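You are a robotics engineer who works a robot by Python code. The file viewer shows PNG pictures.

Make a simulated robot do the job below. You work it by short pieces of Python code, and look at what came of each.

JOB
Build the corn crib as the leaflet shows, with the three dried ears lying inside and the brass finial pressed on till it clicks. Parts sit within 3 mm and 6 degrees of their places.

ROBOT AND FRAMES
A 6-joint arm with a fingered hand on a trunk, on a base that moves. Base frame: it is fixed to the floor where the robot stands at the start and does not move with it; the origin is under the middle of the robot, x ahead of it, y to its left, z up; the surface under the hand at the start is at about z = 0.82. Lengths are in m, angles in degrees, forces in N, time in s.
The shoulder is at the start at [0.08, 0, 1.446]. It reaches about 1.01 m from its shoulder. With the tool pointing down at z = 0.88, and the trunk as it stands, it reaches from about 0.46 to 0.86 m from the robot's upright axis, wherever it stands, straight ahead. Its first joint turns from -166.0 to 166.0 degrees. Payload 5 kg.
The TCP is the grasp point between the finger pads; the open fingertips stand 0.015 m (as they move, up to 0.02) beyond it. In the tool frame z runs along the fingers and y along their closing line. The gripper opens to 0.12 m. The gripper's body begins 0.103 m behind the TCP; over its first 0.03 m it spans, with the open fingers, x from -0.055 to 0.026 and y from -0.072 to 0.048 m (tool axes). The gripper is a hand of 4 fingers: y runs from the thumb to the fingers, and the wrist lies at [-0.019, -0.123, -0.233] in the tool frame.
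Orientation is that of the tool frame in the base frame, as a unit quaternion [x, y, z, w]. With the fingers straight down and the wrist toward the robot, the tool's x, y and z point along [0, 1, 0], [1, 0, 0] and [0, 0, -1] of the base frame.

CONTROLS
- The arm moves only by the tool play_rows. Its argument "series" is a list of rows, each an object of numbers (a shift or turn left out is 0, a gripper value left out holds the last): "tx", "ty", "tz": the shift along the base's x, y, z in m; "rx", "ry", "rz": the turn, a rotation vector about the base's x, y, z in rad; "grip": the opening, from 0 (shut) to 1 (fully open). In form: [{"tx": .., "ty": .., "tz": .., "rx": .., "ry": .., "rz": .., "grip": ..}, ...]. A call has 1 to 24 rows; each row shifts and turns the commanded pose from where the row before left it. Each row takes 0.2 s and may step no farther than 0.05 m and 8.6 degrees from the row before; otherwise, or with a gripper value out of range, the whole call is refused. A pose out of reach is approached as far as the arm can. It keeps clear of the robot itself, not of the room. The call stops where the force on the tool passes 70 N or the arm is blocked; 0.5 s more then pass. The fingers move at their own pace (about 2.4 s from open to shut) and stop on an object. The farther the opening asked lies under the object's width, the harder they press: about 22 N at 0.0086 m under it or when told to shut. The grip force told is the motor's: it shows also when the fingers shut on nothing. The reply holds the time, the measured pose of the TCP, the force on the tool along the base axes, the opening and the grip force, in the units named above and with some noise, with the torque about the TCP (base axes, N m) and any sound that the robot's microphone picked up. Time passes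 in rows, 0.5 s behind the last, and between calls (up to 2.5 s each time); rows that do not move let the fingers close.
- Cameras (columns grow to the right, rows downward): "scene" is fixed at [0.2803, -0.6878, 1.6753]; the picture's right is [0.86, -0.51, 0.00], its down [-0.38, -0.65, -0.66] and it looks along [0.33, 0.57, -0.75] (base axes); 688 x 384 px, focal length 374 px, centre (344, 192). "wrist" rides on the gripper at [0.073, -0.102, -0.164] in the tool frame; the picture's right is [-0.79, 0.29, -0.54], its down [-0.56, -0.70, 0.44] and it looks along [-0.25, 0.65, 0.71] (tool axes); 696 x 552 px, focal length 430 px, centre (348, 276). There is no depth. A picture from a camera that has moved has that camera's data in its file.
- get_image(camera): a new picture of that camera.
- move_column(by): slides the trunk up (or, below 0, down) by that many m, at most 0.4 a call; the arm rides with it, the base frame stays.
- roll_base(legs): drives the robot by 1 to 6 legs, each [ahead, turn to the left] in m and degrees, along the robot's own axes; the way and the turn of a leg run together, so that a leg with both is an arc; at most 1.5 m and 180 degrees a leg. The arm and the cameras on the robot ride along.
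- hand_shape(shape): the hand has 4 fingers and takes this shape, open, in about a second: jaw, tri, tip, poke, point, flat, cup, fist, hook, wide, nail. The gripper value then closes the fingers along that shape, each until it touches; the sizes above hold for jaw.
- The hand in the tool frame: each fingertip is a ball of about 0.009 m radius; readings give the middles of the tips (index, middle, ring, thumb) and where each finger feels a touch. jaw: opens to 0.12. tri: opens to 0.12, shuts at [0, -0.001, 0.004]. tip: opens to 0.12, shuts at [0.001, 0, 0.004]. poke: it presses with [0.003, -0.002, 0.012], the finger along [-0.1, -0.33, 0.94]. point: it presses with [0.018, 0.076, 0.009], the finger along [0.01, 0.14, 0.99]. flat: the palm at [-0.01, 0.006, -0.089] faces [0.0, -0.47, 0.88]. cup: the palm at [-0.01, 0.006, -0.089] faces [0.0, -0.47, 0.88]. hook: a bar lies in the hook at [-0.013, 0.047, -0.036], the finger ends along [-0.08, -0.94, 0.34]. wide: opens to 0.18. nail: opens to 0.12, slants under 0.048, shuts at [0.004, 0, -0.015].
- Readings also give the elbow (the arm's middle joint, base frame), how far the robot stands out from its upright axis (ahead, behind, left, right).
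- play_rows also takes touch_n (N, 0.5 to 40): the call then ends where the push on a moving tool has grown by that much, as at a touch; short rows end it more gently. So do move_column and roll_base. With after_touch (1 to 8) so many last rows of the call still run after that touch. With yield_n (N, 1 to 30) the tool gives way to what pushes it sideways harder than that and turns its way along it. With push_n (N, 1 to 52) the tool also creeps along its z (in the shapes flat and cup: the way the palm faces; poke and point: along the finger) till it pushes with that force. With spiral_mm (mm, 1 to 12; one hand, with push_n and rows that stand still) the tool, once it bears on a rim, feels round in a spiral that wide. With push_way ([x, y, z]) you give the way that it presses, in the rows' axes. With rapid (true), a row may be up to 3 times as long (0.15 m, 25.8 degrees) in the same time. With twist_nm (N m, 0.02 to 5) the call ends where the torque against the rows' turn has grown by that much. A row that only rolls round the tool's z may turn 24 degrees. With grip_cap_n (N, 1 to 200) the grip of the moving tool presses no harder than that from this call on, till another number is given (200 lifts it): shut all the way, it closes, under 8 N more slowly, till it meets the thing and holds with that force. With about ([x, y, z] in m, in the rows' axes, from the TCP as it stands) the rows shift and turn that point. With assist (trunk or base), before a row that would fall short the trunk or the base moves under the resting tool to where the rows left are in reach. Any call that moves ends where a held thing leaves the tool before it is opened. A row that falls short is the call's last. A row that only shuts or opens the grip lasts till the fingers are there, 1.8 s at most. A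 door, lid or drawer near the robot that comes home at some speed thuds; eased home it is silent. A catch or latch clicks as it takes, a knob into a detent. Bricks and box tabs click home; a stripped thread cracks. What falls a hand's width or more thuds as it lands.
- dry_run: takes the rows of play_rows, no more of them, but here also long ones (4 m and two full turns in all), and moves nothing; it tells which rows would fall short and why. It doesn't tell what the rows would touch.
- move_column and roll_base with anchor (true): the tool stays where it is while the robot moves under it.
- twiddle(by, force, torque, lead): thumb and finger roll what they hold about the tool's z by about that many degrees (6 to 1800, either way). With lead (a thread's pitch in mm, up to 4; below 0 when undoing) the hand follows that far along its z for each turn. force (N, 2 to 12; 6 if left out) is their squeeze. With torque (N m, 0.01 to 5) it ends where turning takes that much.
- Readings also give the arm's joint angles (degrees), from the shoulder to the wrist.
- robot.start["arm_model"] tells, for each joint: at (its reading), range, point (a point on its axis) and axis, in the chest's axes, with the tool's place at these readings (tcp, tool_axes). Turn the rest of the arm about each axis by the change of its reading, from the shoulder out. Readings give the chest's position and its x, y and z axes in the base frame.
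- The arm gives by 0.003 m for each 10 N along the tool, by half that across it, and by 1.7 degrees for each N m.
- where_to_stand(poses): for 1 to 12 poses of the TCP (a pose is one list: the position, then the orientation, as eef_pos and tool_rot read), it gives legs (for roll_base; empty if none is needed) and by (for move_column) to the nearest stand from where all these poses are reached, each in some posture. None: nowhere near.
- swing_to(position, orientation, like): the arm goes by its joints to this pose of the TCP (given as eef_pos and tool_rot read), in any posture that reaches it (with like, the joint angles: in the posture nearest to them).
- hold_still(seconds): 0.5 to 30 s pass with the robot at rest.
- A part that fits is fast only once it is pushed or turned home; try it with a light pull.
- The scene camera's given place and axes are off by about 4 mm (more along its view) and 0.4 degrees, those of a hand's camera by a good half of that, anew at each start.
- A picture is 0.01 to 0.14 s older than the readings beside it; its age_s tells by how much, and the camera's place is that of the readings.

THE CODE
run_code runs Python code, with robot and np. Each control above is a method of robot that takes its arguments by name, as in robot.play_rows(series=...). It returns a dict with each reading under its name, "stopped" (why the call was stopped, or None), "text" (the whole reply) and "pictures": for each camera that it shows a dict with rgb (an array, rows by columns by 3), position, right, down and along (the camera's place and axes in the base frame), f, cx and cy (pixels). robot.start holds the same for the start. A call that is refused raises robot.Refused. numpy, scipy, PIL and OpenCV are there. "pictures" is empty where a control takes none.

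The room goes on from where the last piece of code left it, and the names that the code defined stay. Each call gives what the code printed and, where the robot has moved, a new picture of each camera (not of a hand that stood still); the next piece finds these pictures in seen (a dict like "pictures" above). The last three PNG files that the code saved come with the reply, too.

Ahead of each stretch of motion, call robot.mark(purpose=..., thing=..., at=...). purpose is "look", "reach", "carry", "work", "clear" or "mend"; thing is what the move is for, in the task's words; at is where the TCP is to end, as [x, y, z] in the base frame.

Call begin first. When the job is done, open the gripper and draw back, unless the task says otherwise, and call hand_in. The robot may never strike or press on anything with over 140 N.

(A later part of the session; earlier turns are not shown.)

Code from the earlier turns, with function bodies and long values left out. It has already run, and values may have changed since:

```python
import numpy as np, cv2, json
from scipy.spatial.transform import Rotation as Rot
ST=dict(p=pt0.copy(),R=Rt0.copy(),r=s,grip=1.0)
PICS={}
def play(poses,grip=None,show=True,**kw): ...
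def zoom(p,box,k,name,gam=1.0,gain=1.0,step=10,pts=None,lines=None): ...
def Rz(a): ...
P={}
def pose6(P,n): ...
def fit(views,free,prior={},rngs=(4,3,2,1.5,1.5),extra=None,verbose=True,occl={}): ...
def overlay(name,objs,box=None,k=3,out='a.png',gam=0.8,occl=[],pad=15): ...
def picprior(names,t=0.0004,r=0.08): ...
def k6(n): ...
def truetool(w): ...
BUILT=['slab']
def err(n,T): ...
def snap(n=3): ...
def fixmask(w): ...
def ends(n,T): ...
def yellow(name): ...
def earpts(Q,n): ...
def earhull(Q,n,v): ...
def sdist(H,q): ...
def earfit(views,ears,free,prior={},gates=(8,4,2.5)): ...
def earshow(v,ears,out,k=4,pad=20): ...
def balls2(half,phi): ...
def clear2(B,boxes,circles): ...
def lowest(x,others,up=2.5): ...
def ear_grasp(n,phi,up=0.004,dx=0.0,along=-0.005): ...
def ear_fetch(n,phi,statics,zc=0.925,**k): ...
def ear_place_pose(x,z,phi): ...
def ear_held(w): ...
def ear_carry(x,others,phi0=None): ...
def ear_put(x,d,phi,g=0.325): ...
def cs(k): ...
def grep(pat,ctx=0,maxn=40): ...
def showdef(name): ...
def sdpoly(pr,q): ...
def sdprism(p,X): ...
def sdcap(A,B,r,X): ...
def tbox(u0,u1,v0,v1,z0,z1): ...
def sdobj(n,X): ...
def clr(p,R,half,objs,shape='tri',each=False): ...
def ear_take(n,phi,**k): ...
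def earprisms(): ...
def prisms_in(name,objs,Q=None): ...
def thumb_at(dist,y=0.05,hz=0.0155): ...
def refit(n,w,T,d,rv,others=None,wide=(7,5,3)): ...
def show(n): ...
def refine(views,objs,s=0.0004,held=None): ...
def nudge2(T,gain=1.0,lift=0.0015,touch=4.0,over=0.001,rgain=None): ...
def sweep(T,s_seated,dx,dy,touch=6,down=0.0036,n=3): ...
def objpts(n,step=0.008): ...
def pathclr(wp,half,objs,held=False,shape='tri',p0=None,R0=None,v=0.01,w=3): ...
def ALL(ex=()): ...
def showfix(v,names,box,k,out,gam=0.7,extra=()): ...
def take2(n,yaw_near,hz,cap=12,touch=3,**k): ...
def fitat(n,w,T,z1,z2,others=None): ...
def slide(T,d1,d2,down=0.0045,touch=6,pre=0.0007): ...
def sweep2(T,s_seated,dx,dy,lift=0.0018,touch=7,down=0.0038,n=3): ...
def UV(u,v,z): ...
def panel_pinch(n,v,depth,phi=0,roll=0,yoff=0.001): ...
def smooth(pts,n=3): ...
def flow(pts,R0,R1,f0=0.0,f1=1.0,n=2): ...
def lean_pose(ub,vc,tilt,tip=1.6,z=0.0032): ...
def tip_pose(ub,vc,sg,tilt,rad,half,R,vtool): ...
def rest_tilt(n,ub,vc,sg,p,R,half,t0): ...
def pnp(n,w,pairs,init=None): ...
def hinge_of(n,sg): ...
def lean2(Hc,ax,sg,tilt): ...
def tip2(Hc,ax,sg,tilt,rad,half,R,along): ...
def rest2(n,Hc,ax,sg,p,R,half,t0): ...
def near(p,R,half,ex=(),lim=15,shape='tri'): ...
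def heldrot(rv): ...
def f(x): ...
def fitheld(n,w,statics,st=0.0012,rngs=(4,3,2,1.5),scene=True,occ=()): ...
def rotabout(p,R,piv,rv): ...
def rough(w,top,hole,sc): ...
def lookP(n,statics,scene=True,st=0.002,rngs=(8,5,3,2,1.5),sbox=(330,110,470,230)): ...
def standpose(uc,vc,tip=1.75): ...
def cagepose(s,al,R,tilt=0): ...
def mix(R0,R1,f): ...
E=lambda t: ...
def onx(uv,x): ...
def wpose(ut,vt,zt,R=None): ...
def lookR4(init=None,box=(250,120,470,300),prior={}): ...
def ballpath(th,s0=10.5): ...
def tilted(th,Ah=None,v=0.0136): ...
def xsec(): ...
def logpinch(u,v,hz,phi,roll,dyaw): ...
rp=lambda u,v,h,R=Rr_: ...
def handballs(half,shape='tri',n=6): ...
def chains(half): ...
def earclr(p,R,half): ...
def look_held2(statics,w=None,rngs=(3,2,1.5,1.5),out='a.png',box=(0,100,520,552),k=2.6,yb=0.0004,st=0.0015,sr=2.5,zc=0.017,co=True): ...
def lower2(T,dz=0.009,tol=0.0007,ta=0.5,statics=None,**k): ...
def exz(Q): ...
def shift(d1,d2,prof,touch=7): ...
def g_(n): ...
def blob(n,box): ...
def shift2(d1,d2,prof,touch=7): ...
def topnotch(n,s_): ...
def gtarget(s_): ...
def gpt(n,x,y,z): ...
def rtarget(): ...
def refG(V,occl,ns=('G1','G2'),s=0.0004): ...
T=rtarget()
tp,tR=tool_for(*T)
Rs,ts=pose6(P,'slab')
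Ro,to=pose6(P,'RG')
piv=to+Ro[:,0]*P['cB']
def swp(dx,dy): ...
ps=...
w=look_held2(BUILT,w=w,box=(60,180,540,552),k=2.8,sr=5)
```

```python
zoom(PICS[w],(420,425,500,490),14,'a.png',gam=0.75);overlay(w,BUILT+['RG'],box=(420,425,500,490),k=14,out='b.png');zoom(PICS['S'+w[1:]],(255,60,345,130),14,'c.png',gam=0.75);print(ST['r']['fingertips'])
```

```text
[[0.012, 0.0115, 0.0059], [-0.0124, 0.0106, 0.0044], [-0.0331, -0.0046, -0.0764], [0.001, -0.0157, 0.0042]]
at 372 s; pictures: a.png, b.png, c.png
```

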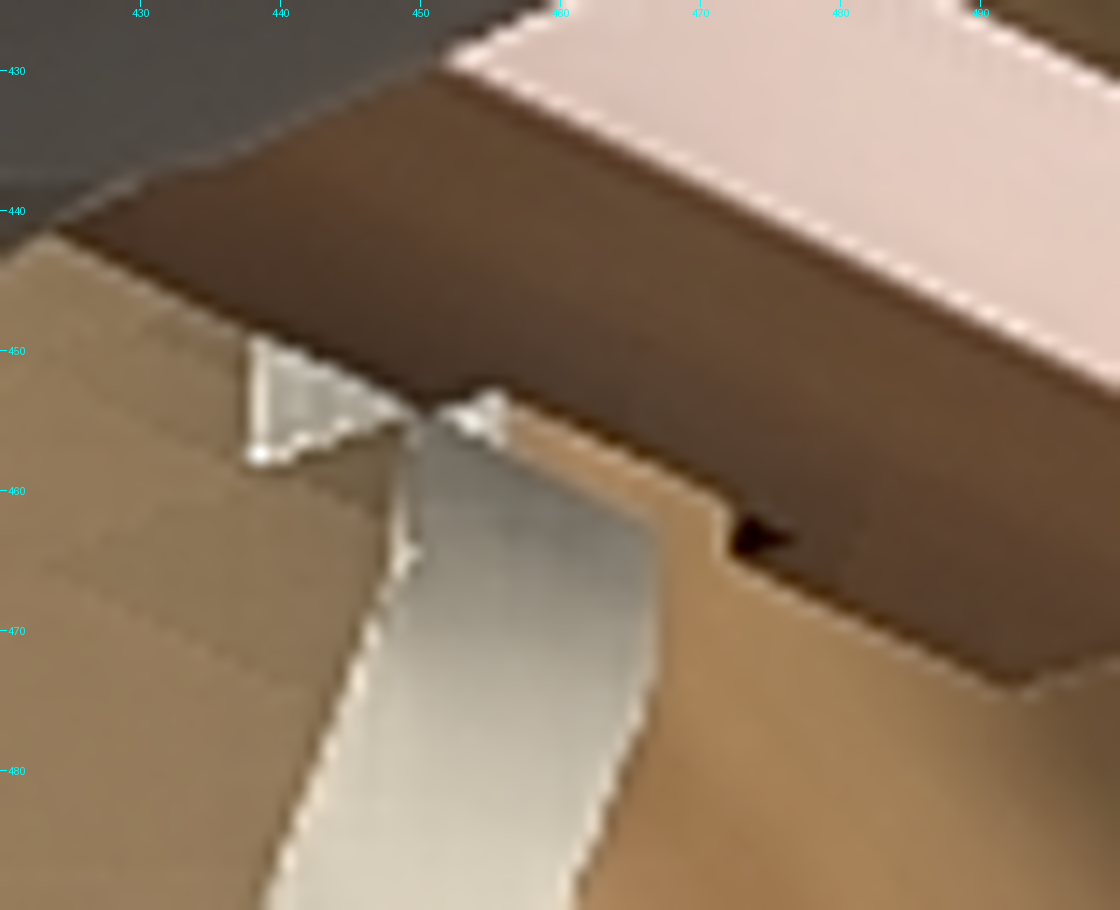

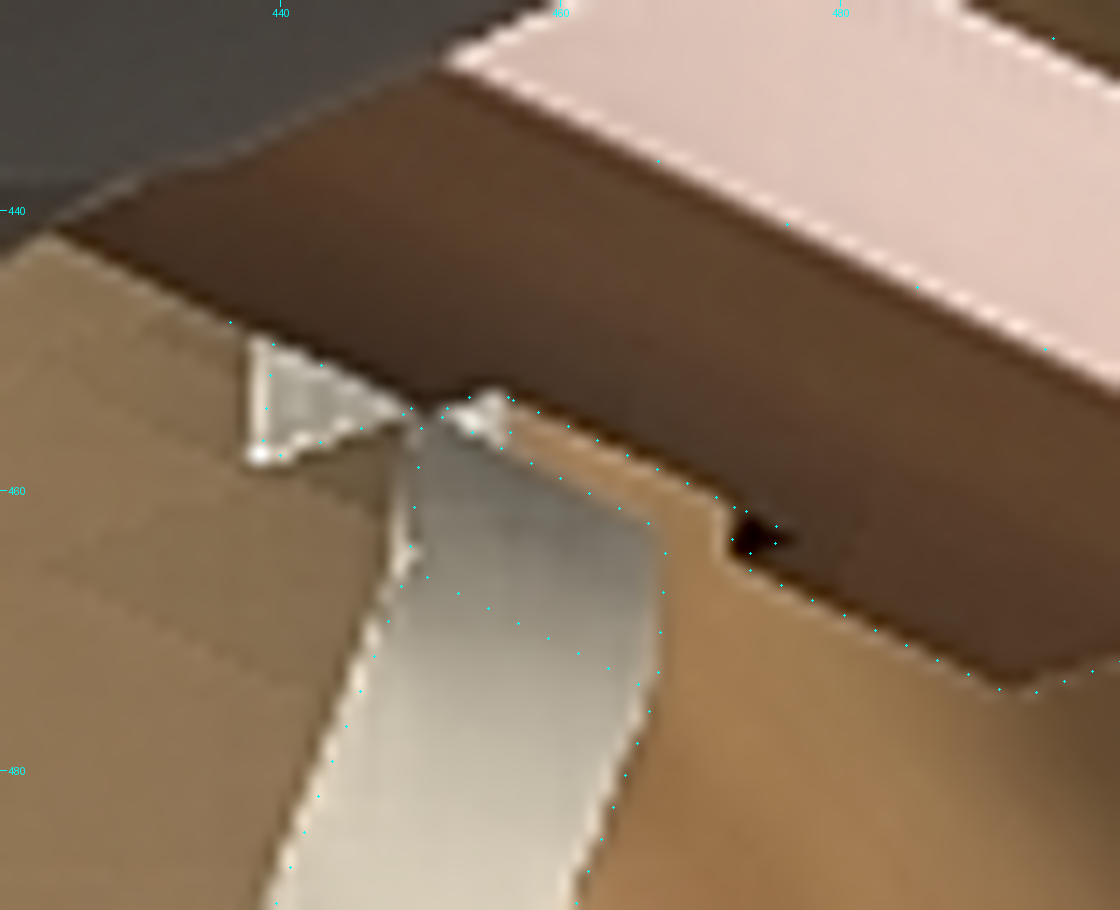

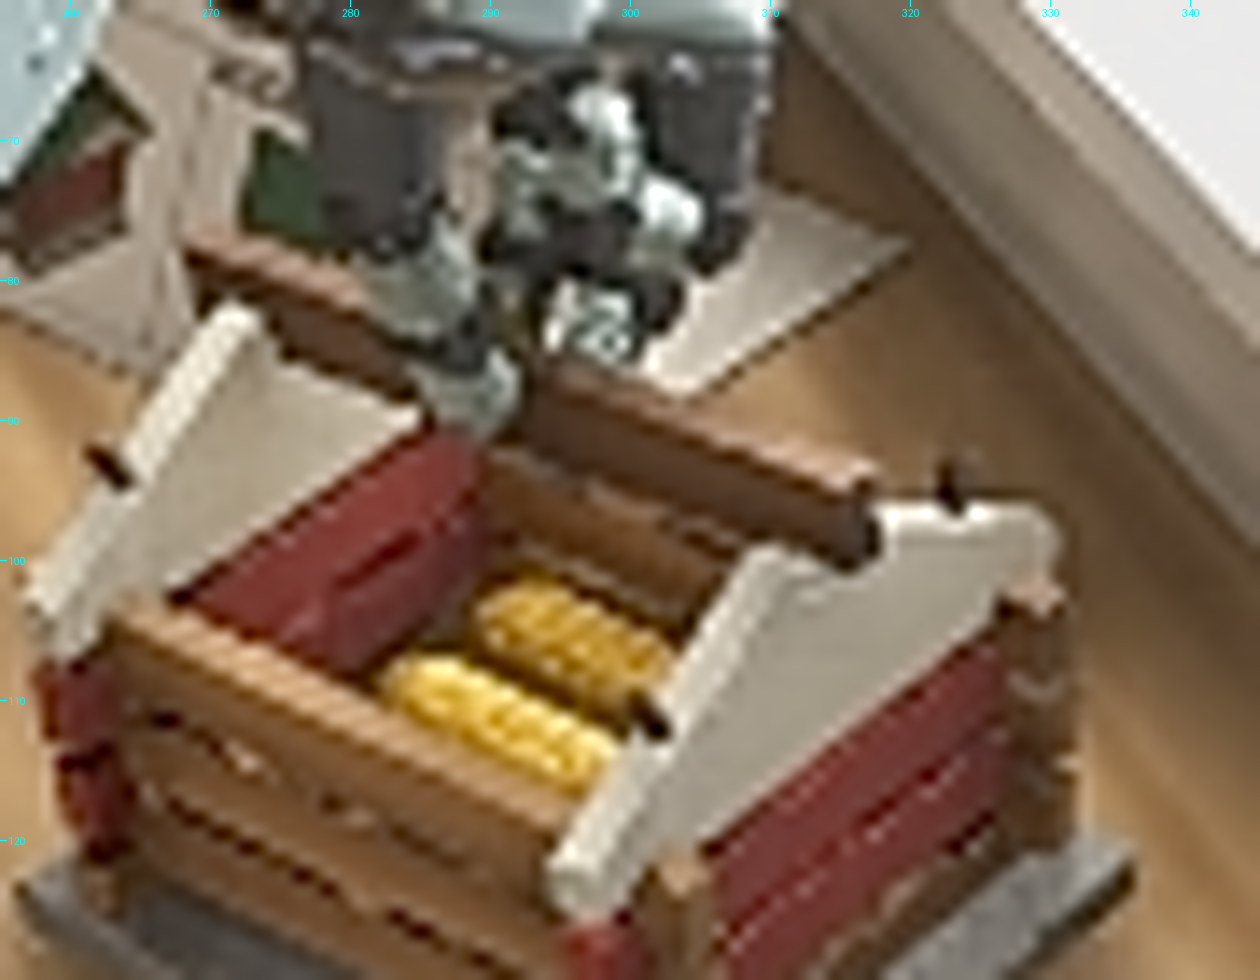

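```python
Ro,to=pose6(P,'RG');piv=to+Ro[:,0]*P['cB']
ps=[swp(dx,0) for dx in(0.8,1.6,2.3,3.0,3.6,4.2,4.6,4.6,4.0,3.2,2.6,2.4)]
print(((ps[6][0]-ST['p'])@Rs*1000).round(2))
r=play(ps,push_n=2.0,push_way=[0,0,-1])
w=snap();ST['p'],ST['R']=truetool(w)
w=look_held2(BUILT,w=w,box=(60,180,540,552),k=2.8,sr=5);err('RG',T);e=ends('RG',T)
```

```text
[ 2.26 -0.    0.  ]
t=375.0 p=[0.685, 0.3287, 0.9867] F=[0.2, -0.1, 0.6] T=[-0.07, -0.01, 0.01] w=0.0026 gf=12.9 q=[-29.4, 18.1, 0.0, 94.2, -0.2, -73.4, 8.2] stop=None | touch: [[0.0118, 0.0039, 0.0057], [-0.0126, 0.0047, 0.0048], -, [0.0001, -0.0068, 0.0041]] ; joints allow a turn about the tool's z of: [130.0, -120.0]
W162 [0.685  0.3293 0.9868] [22.79 -1.65  5.02]
coarse (np.float64(-1.0), np.float64(1.0), 0, 0) 8.95
in hand [-3.1778 -1.6464 23.967 ] [  -2.01   -9.79 -177.29]
W162.tx=-1.88±0.16; W162.ty=-1.50±0.15; W162.tz=0.82±0.09; W162.rx=-0.22±0.03; W162.ry=0.13±0.03; W162.rz=-0.26±0.03; RG.x=684.80±0.13; RG.y=329.10±0.26; RG.z=961.84±0.37; RG.yaw=114.70±0.23; RG.pitch=4.86±0.42; RG.roll=0.88±0.28
W162/slab:184,0.36  W162/B5:64,0.53  W162/R1:95,0.38  W162/R2:48,0.29  W162/B3:19,0.67  W162/B2:73,0.34  W162/R3:77,0.52  W162/R4:38,0.18  W162/B1:136,0.34  W162/B6:84,0.51  W162/G1:242,0.61  W162/G2:104,0.58  W162/RG:134,0.16
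in hand [-3.3191 -1.4899 24.0745] [  -2.03   -9.5  -177.46]
pinch in part [-0.1 -0.5 20.2]
RG off target (slab axes) mm [1.64 0.08 4.87] deg [-4.86  0.88  0.83]
ends [ 0.4 -0.2 -2.3] [ 2.9  0.4 12.1]
at 375 s; pictures: scene, wrist, a.png
```

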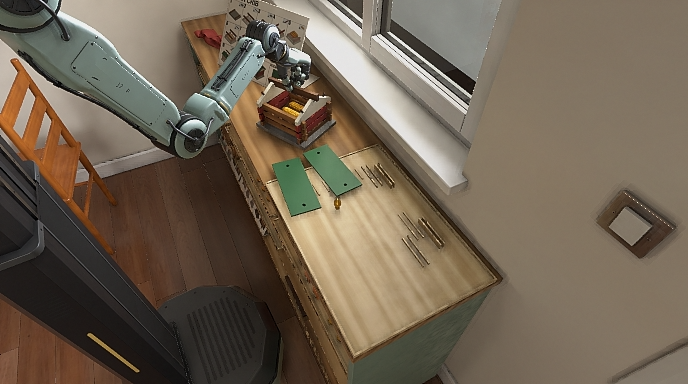

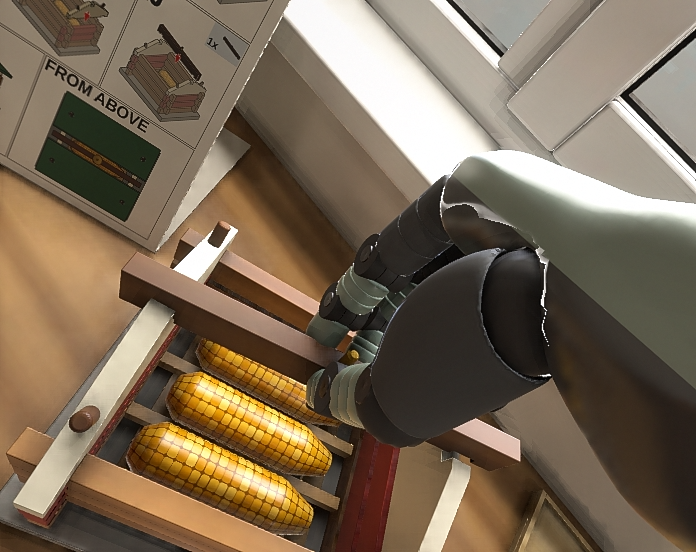

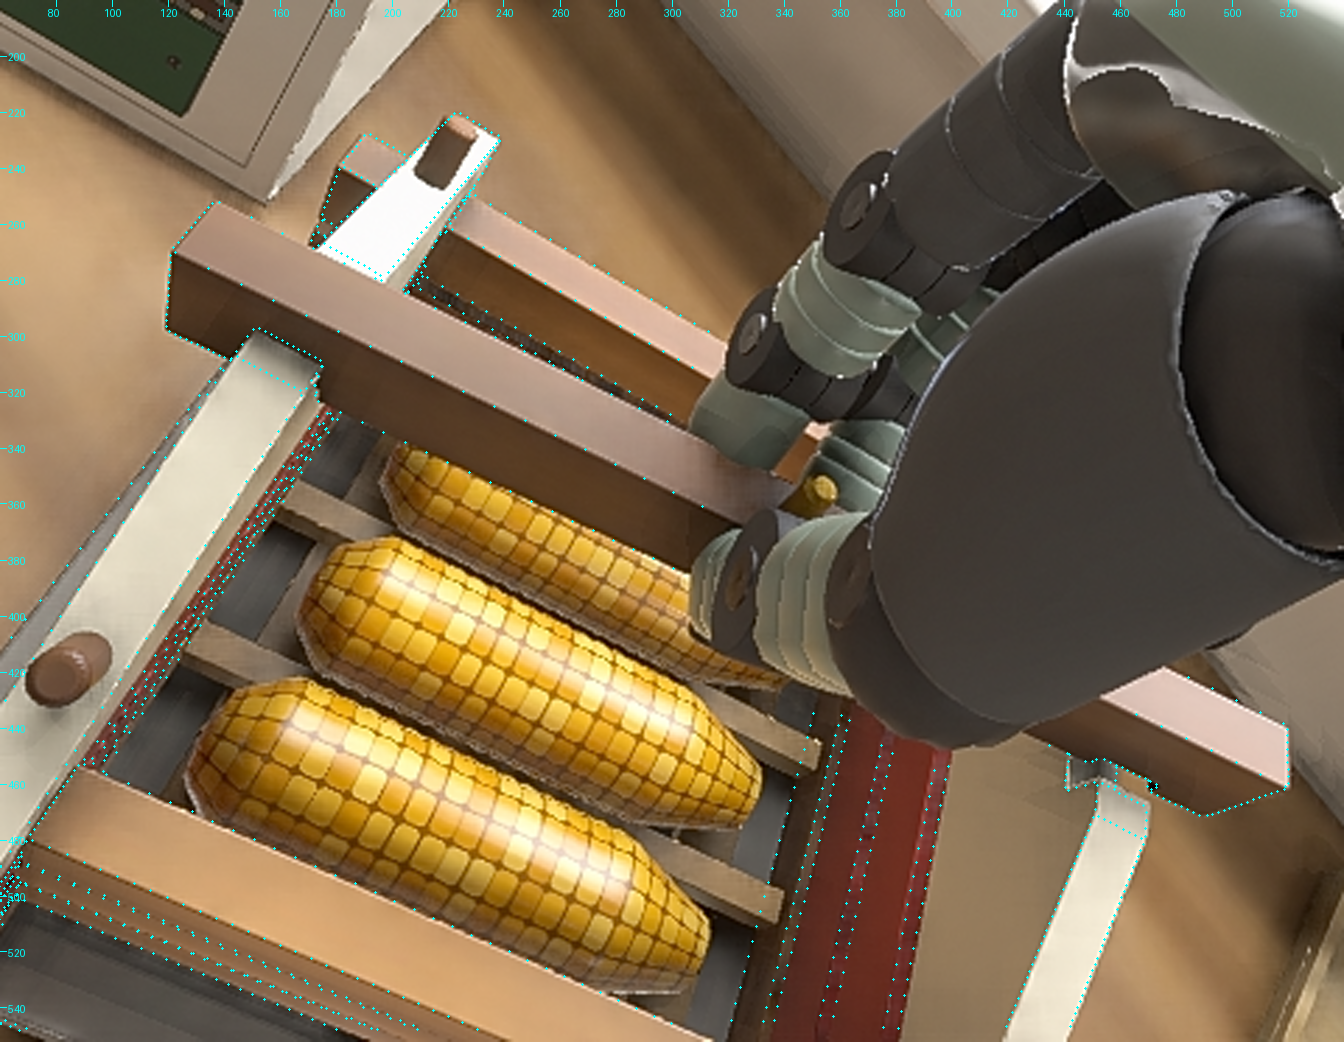

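```python
for k,k2 in zip(k6(w),k6('W161')): P[k]=P[k2]
fit({w:BUILT},k6(w),picprior([w],0.002,0.3),rngs=(6,4,3,2,1.5),occl={w:['RG']})
overlay(w,BUILT,box=(0,200,540,552),k=2.5,occl=['RG'],out='a.png');zoom(PICS[w],(420,425,500,490),14,'b.png',gam=0.75);zoom(PICS[w],(120,280,200,345),14,'c.png',gam=0.75)
```

```text
W162.tx=-2.33±0.16; W162.ty=-1.79±0.16; W162.tz=1.00±0.09; W162.rx=-0.29±0.04; W162.ry=0.20±0.03; W162.rz=-0.32±0.03
W162/slab:185,0.31  W162/B5:65,0.52  W162/R1:97,0.32  W162/R2:49,0.22  W162/B3:19,0.58  W162/B2:73,0.35  W162/R3:77,0.56  W162/R4:38,0.18  W162/B1:139,0.33  W162/B6:84,0.71  W162/G1:243,0.60  W162/G2:104,0.42
at 375 s; pictures: a.png, b.png, c.png
```

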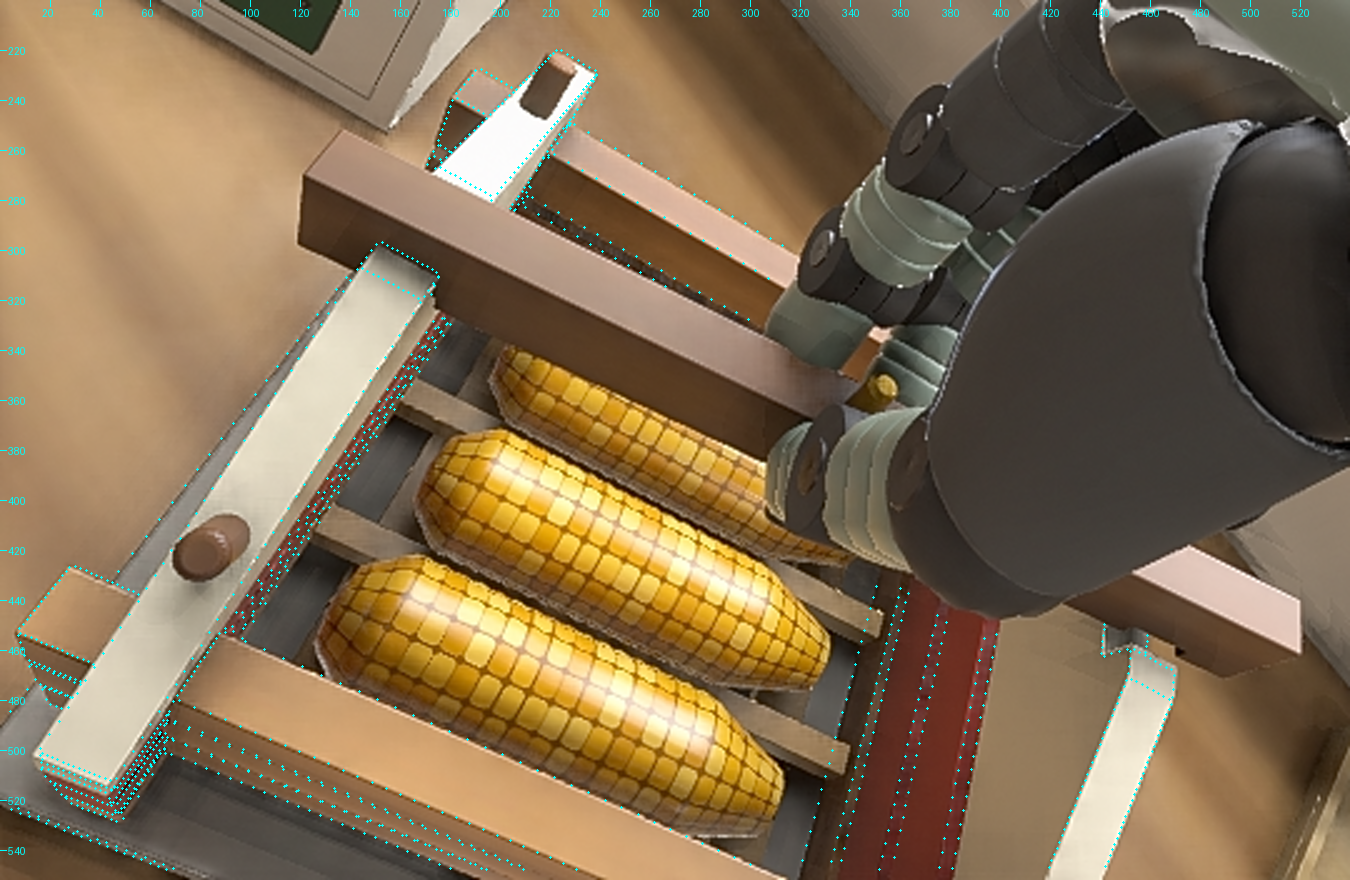

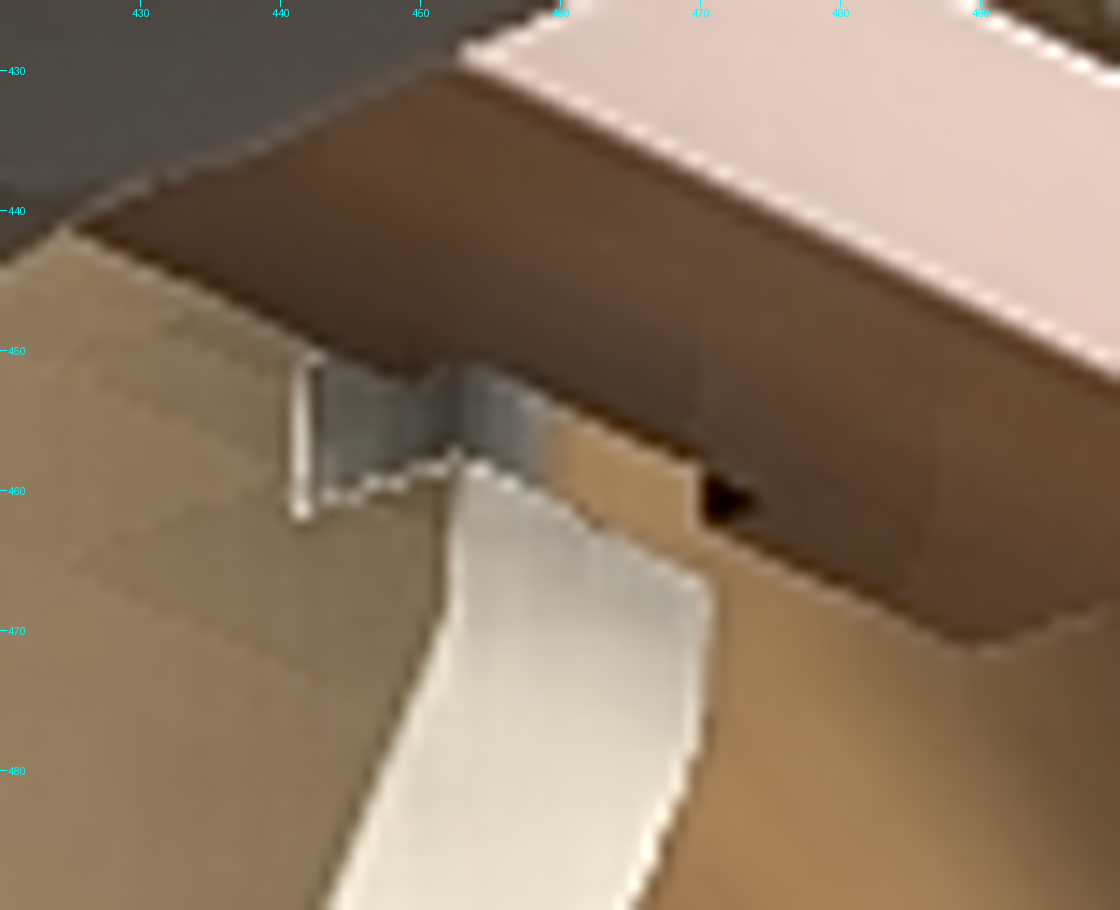

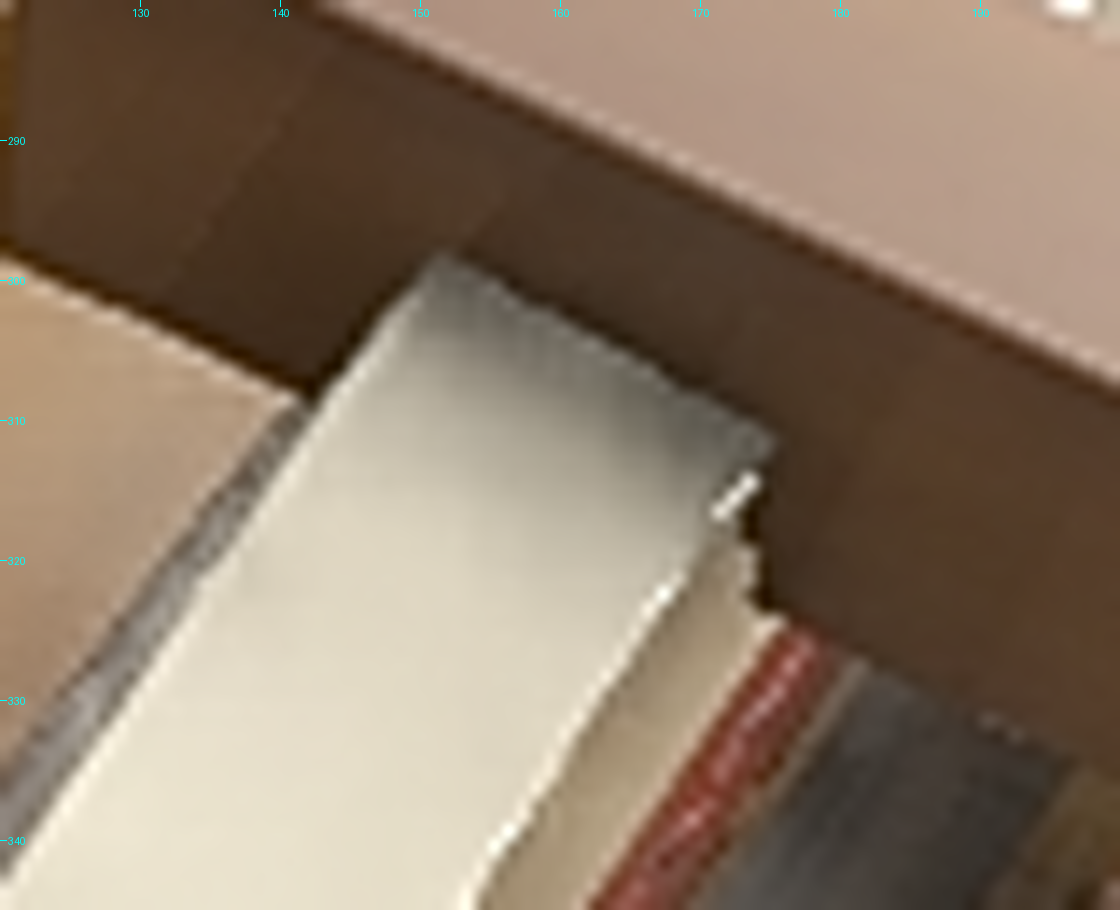

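```python
Pk=dict(P)
for ww in('W161','W162'):
    P.update({k:v for k,v in Pk.items() if k.split('.')[0] in BUILT})
    for k in k6(ww): P[k]=Pk[k.replace(ww,'W161')]
    top=['R3','R4','B1','B6','G1','G2'];fr=[n+k for n in top for k in('.x','.y','.z','.yaw','.roll','.pitch')]
    for k in fr: P.setdefault(k,0.)
    pr={k:(P[k],0.7 if k.split('.')[1] in('yaw','roll','pitch') else 0.0012) for k in fr}
    fit({ww:BUILT},k6(ww)+fr,{**picprior([ww],0.001,0.15),**pr},rngs=(5,4,3,2,1.5),occl={ww:['RG']},verbose=False)
    print(ww,[round(P[k]*(1000 if '.t' in k else 1),2) for k in k6(ww)],truetool(ww)[0].round(4))
    for n in top: print('  ',n,((pose6(P,n)[1]-pose6(Pk,n)[1])@Rs*1000).round(2),np.degrees(Rot.from_matrix(pose6(P,n)[0]@pose6(Pk,n)[0].T).as_rotvec()@Rs).round(2))
overlay(w,BUILT,box=(0,200,540,552),k=2.5,occl=['RG'],out='a.png')
```

```text
W161 [-0.05, 0.62, 0.67, 0.1, -0.04, 0.0] [0.6832 0.3296 0.9891]
   R3 [1.64 1.11 0.22] [-0.02  0.04  0.14]
   R4 [ 0.    0.26 -0.26] [-0.37  0.06  0.12]
   B1 [-0.46 -0.11 -1.6 ] [-0.75  1.38 -0.13]
   B6 [-0.1   0.31 -0.58] [-0.3   0.31 -0.33]
   G1 [-0.45 -0.17  0.82] [ 0.23  0.23 -0.09]
   G2 [-0.72 -0.1   0.09] [-1.2  -0.01  0.07]
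W162 [-0.81, -0.12, 0.23, -0.06, 0.08, 0.05] [0.6848 0.3296 0.9864]
   R3 [0.71 1.21 0.14] [0.03 0.06 0.03]
   R4 [-0.    0.21 -0.22] [-0.3   0.14  0.25]
   B1 [-0.53  0.03 -1.41] [-0.73  0.93 -0.08]
   B6 [-0.08  0.29 -0.5 ] [-0.22  0.34 -0.21]
   G1 [-1.07 -0.22  0.51] [ 1.02 -0.13 -0.26]
   G2 [-0.19 -0.55  0.55] [0.06 0.13 0.04]
at 375 s; pictures: a.png
```

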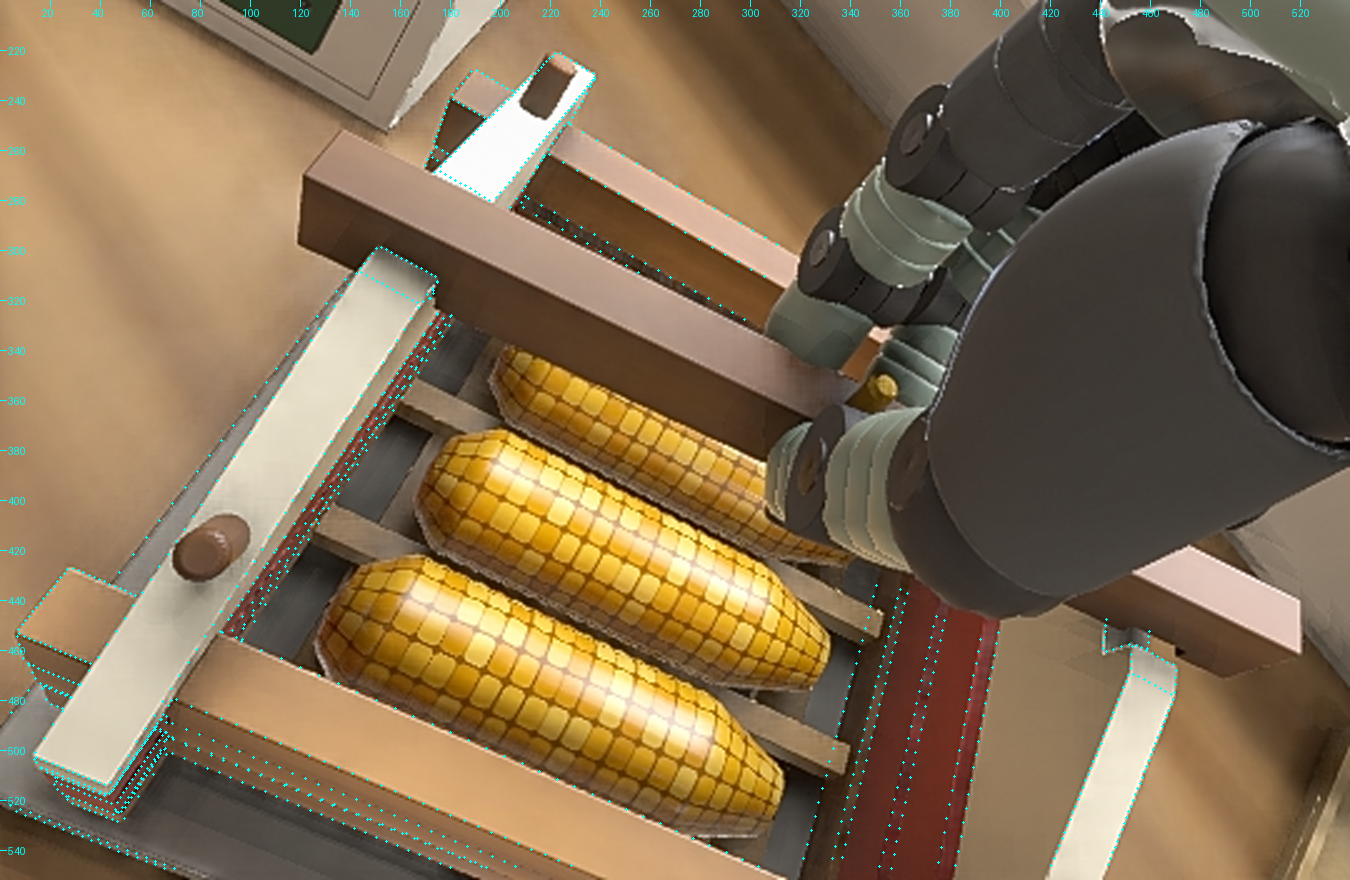

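```python
kk={k:P[k] for k in k6(w)};P.update({k:v for k,v in Pk.items() if k.split('.')[0] in BUILT});P.update(kk)
ST['p'],ST['R']=truetool(w)
Ro,to=pose6(P,'RG');piv=to+Ro[:,0]*P['cB']
ps=[swp(dx,dy) for dx,dy in((-0.8,0.2),(-1.6,0.4),(-2.4,0.5),(-3.1,0.5),(-3.7,0.5),(-4.3,0.5),(-4.8,0.5),(-5.2,0.5),(-5.2,0.5),(-4.8,0.5),(-4.3,0.5),(-4.0,0.5),(-4.0,0.5),(-4.0,0.5))]
r=play(ps,push_n=2.5,push_way=[0,0,-1])
w=snap();ST['p'],ST['R']=truetool(w)
w=look_held2(BUILT,w=w,box=(60,180,540,552),k=2.8,sr=5);err('RG',T);e=ends('RG',T);zoom(PICS[w],(420,425,500,490),14,'b.png',gam=0.75)
```

```text
t=378.0 p=[0.6825, 0.3293, 0.9838] F=[0.4, 0.4, 3.7] T=[-0.02, 0.06, -0.05] w=0.0034 gf=13.0 q=[-29.7, 17.4, 0.0, 94.3, -1.1, -72.7, 10.3] stop=None | mean force: [0.54, 0.39, 2.4] ; touch: [[0.0111, 0.0044, 0.0055], [-0.0111, 0.0044, 0.0045], -, [0.0004, -0.0078, 0.0046]] ; joints allow a turn about the tool's z of: [130.0, -120.0]
W163 [0.6828 0.3297 0.9838] [21.05 -1.75  5.46]
coarse (np.float64(-0.5), np.float64(2.0), -0.001, 0) 8.95
in hand [-3.6468 -1.4669 24.1784] [  -2.52   -7.5  -177.54]
W163.tx=1.09±0.15; W163.ty=-0.80±0.14; W163.tz=0.94±0.09; W163.rx=-0.15±0.03; W163.ry=-0.36±0.03; W163.rz=0.08±0.02; RG.x=682.79±0.15; RG.y=328.64±0.25; RG.z=959.04±0.40; RG.yaw=113.58±0.23; RG.pitch=2.23±0.41; RG.roll=0.98±0.30
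W163/slab:177,0.34  W163/B5:63,0.29  W163/R1:92,0.27  W163/R2:43,0.22  W163/B3:25,0.34  W163/B2:59,0.32  W163/R3:60,0.56  W163/R4:37,0.47  W163/B1:118,0.25  W163/B6:84,0.22  W163/G1:249,0.30  W163/G2:97,0.74  W163/RG:118,0.18
in hand [-3.5599 -1.5864 23.9157] [  -2.55   -7.88 -177.32]
pinch in part [ 0.8 -0.4 20. ]
RG off target (slab axes) mm [-0.37  0.49  2.06] deg [-2.22  1.   -0.28]
ends [ 0.   0.4 -1.2] [-0.8  0.6  5.4]
at 378 s; pictures: scene, wrist, a.png, b.png
```

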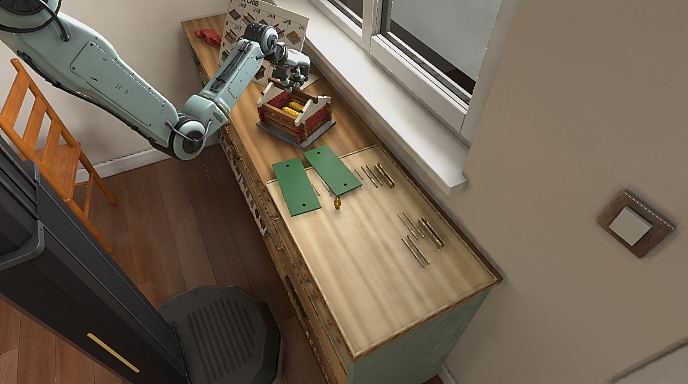

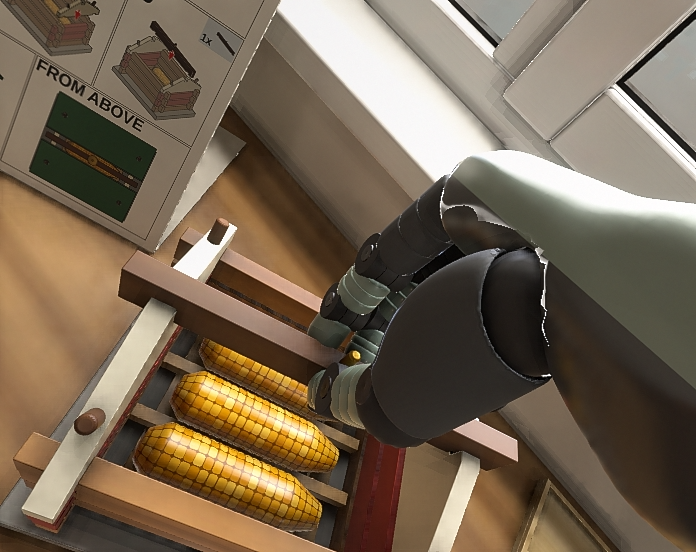

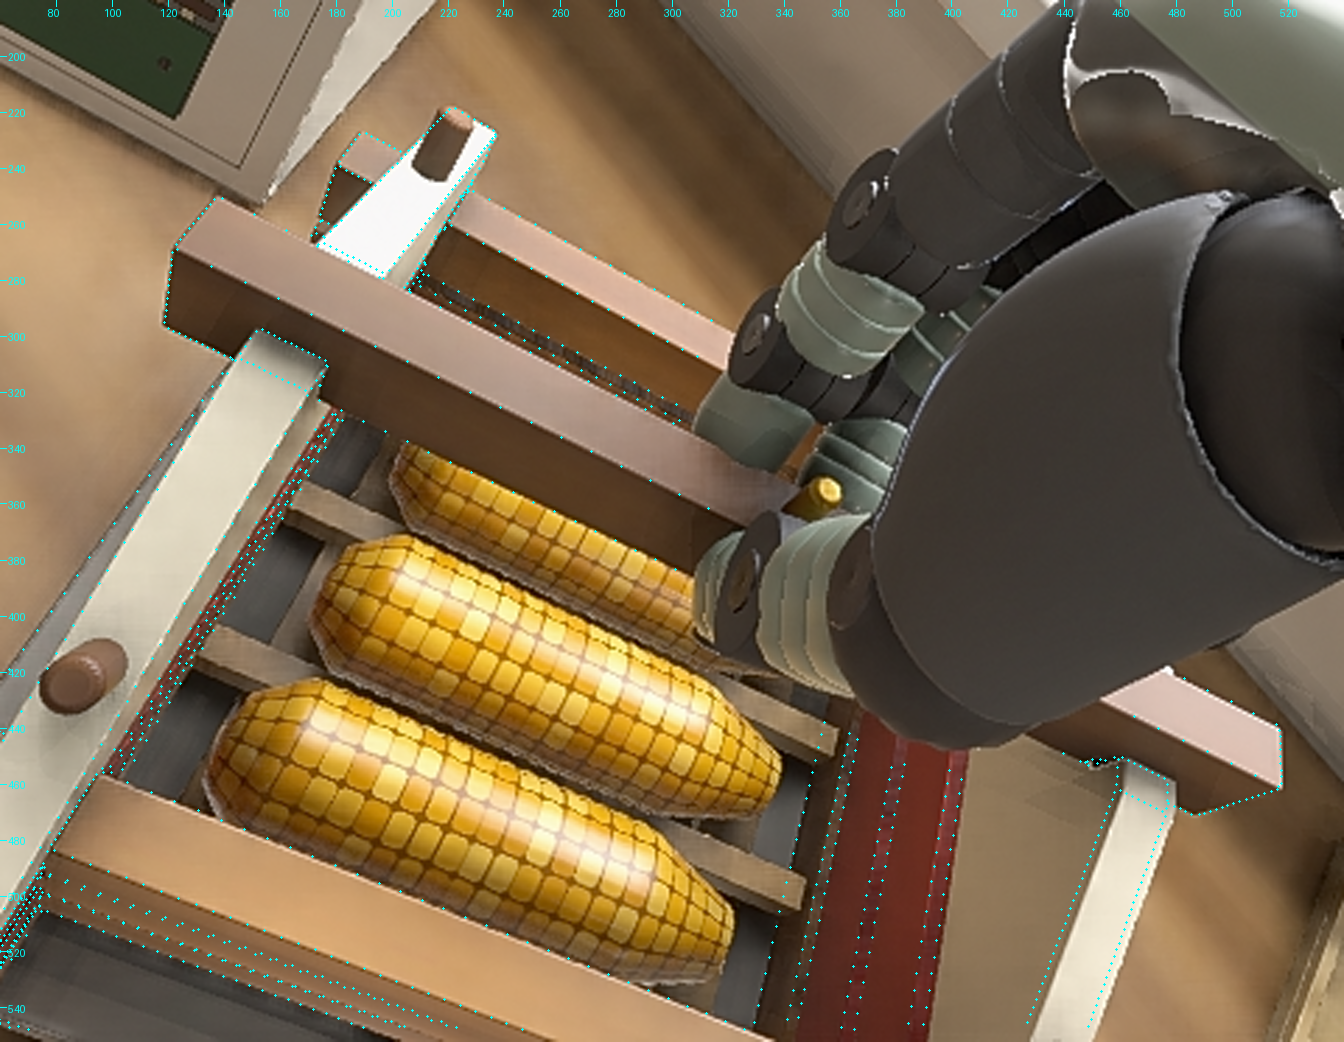

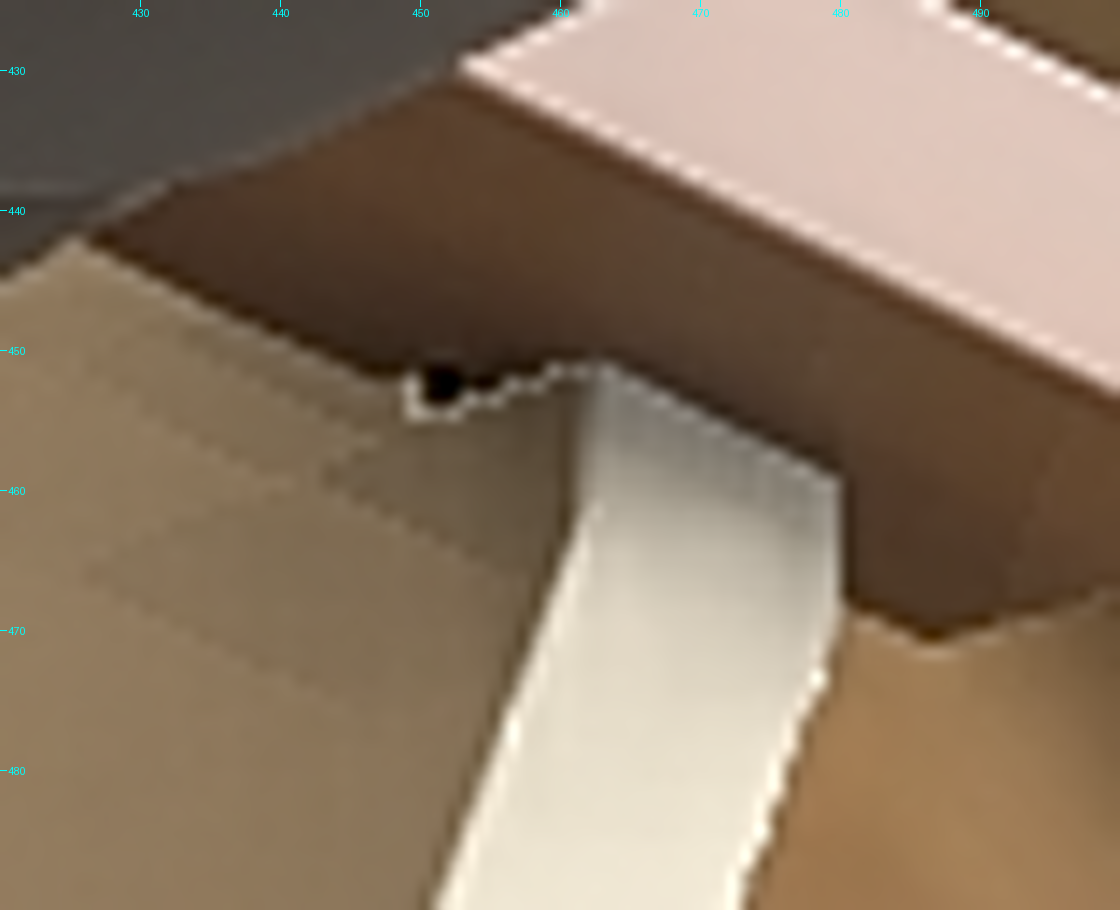

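```python
def freeG(ww,ns=('G1','G2'),occ=('RG',),rngs=(5,4,3,2,1.5)):
    fr=[n+k for n in ns for k in('.x','.y','.yaw','.roll')]
    pr={k:(Pk[k],{'yaw':0.4,'roll':3}.get(k.split('.')[1],0.0006)) for k in fr}
    fit({ww:BUILT},k6(ww)+fr,{**picprior([ww],0.001,0.15),**pr},rngs=rngs,occl={ww:list(occ)},verbose=False)
    for n in ns: print(n,(gpt(n,0,0,0)*1000).round(2),(gpt(n,0,0,P['gnz'])*1000).round(2),round(P[n+'.yaw']-P['slab.yaw'],2),round(P[n+'.roll'],2))
freeG(w);w=look_held2(BUILT,w=w,co=False,box=(300,380,540,552),k=5,sr=5);err('RG',T);e=ends('RG',T)
zoom(PICS[w],(120,280,200,345),14,'b.png',gam=0.75);zoom(PICS['S'+w[1:]],(255,70,345,150),13,'c.png',gam=0.75)
```

```text
G1 [-0.08 83.88 78.58] [ -0.08  84.06 122.49] -180.19 0.24
G2 [ -0.92 -86.3   78.9 ] [ -0.92 -87.06 122.8 ] -179.89 -0.98
W163.tx=0.99±0.14; W163.ty=-0.89±0.14; W163.tz=0.88±0.08; W163.rx=-0.19±0.03; W163.ry=-0.32±0.03; W163.rz=0.11±0.02; RG.x=682.74±0.15; RG.y=328.55±0.24; RG.z=959.14±0.39; RG.yaw=113.53±0.23; RG.pitch=2.21±0.40; RG.roll=0.98±0.30
W163/slab:179,0.32  W163/B5:63,0.32  W163/R1:91,0.25  W163/R2:41,0.23  W163/B3:25,0.41  W163/B2:58,0.31  W163/R3:56,0.79  W163/R4:35,0.39  W163/B1:118,0.33  W163/B6:82,0.22  W163/G1:250,0.19  W163/G2:95,0.18  W163/RG:120,0.18
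in hand [-3.5766 -1.6023 23.8844] [  -2.57   -7.84 -177.32]
pinch in part [ 0.8 -0.4 20. ]
RG off target (slab axes) mm [-0.46  0.43  2.16] deg [-2.2   1.   -0.33]
ends [-0.   0.4 -1.1] [-0.9  0.5  5.4]
at 378 s; pictures: a.png, b.png, c.png
```

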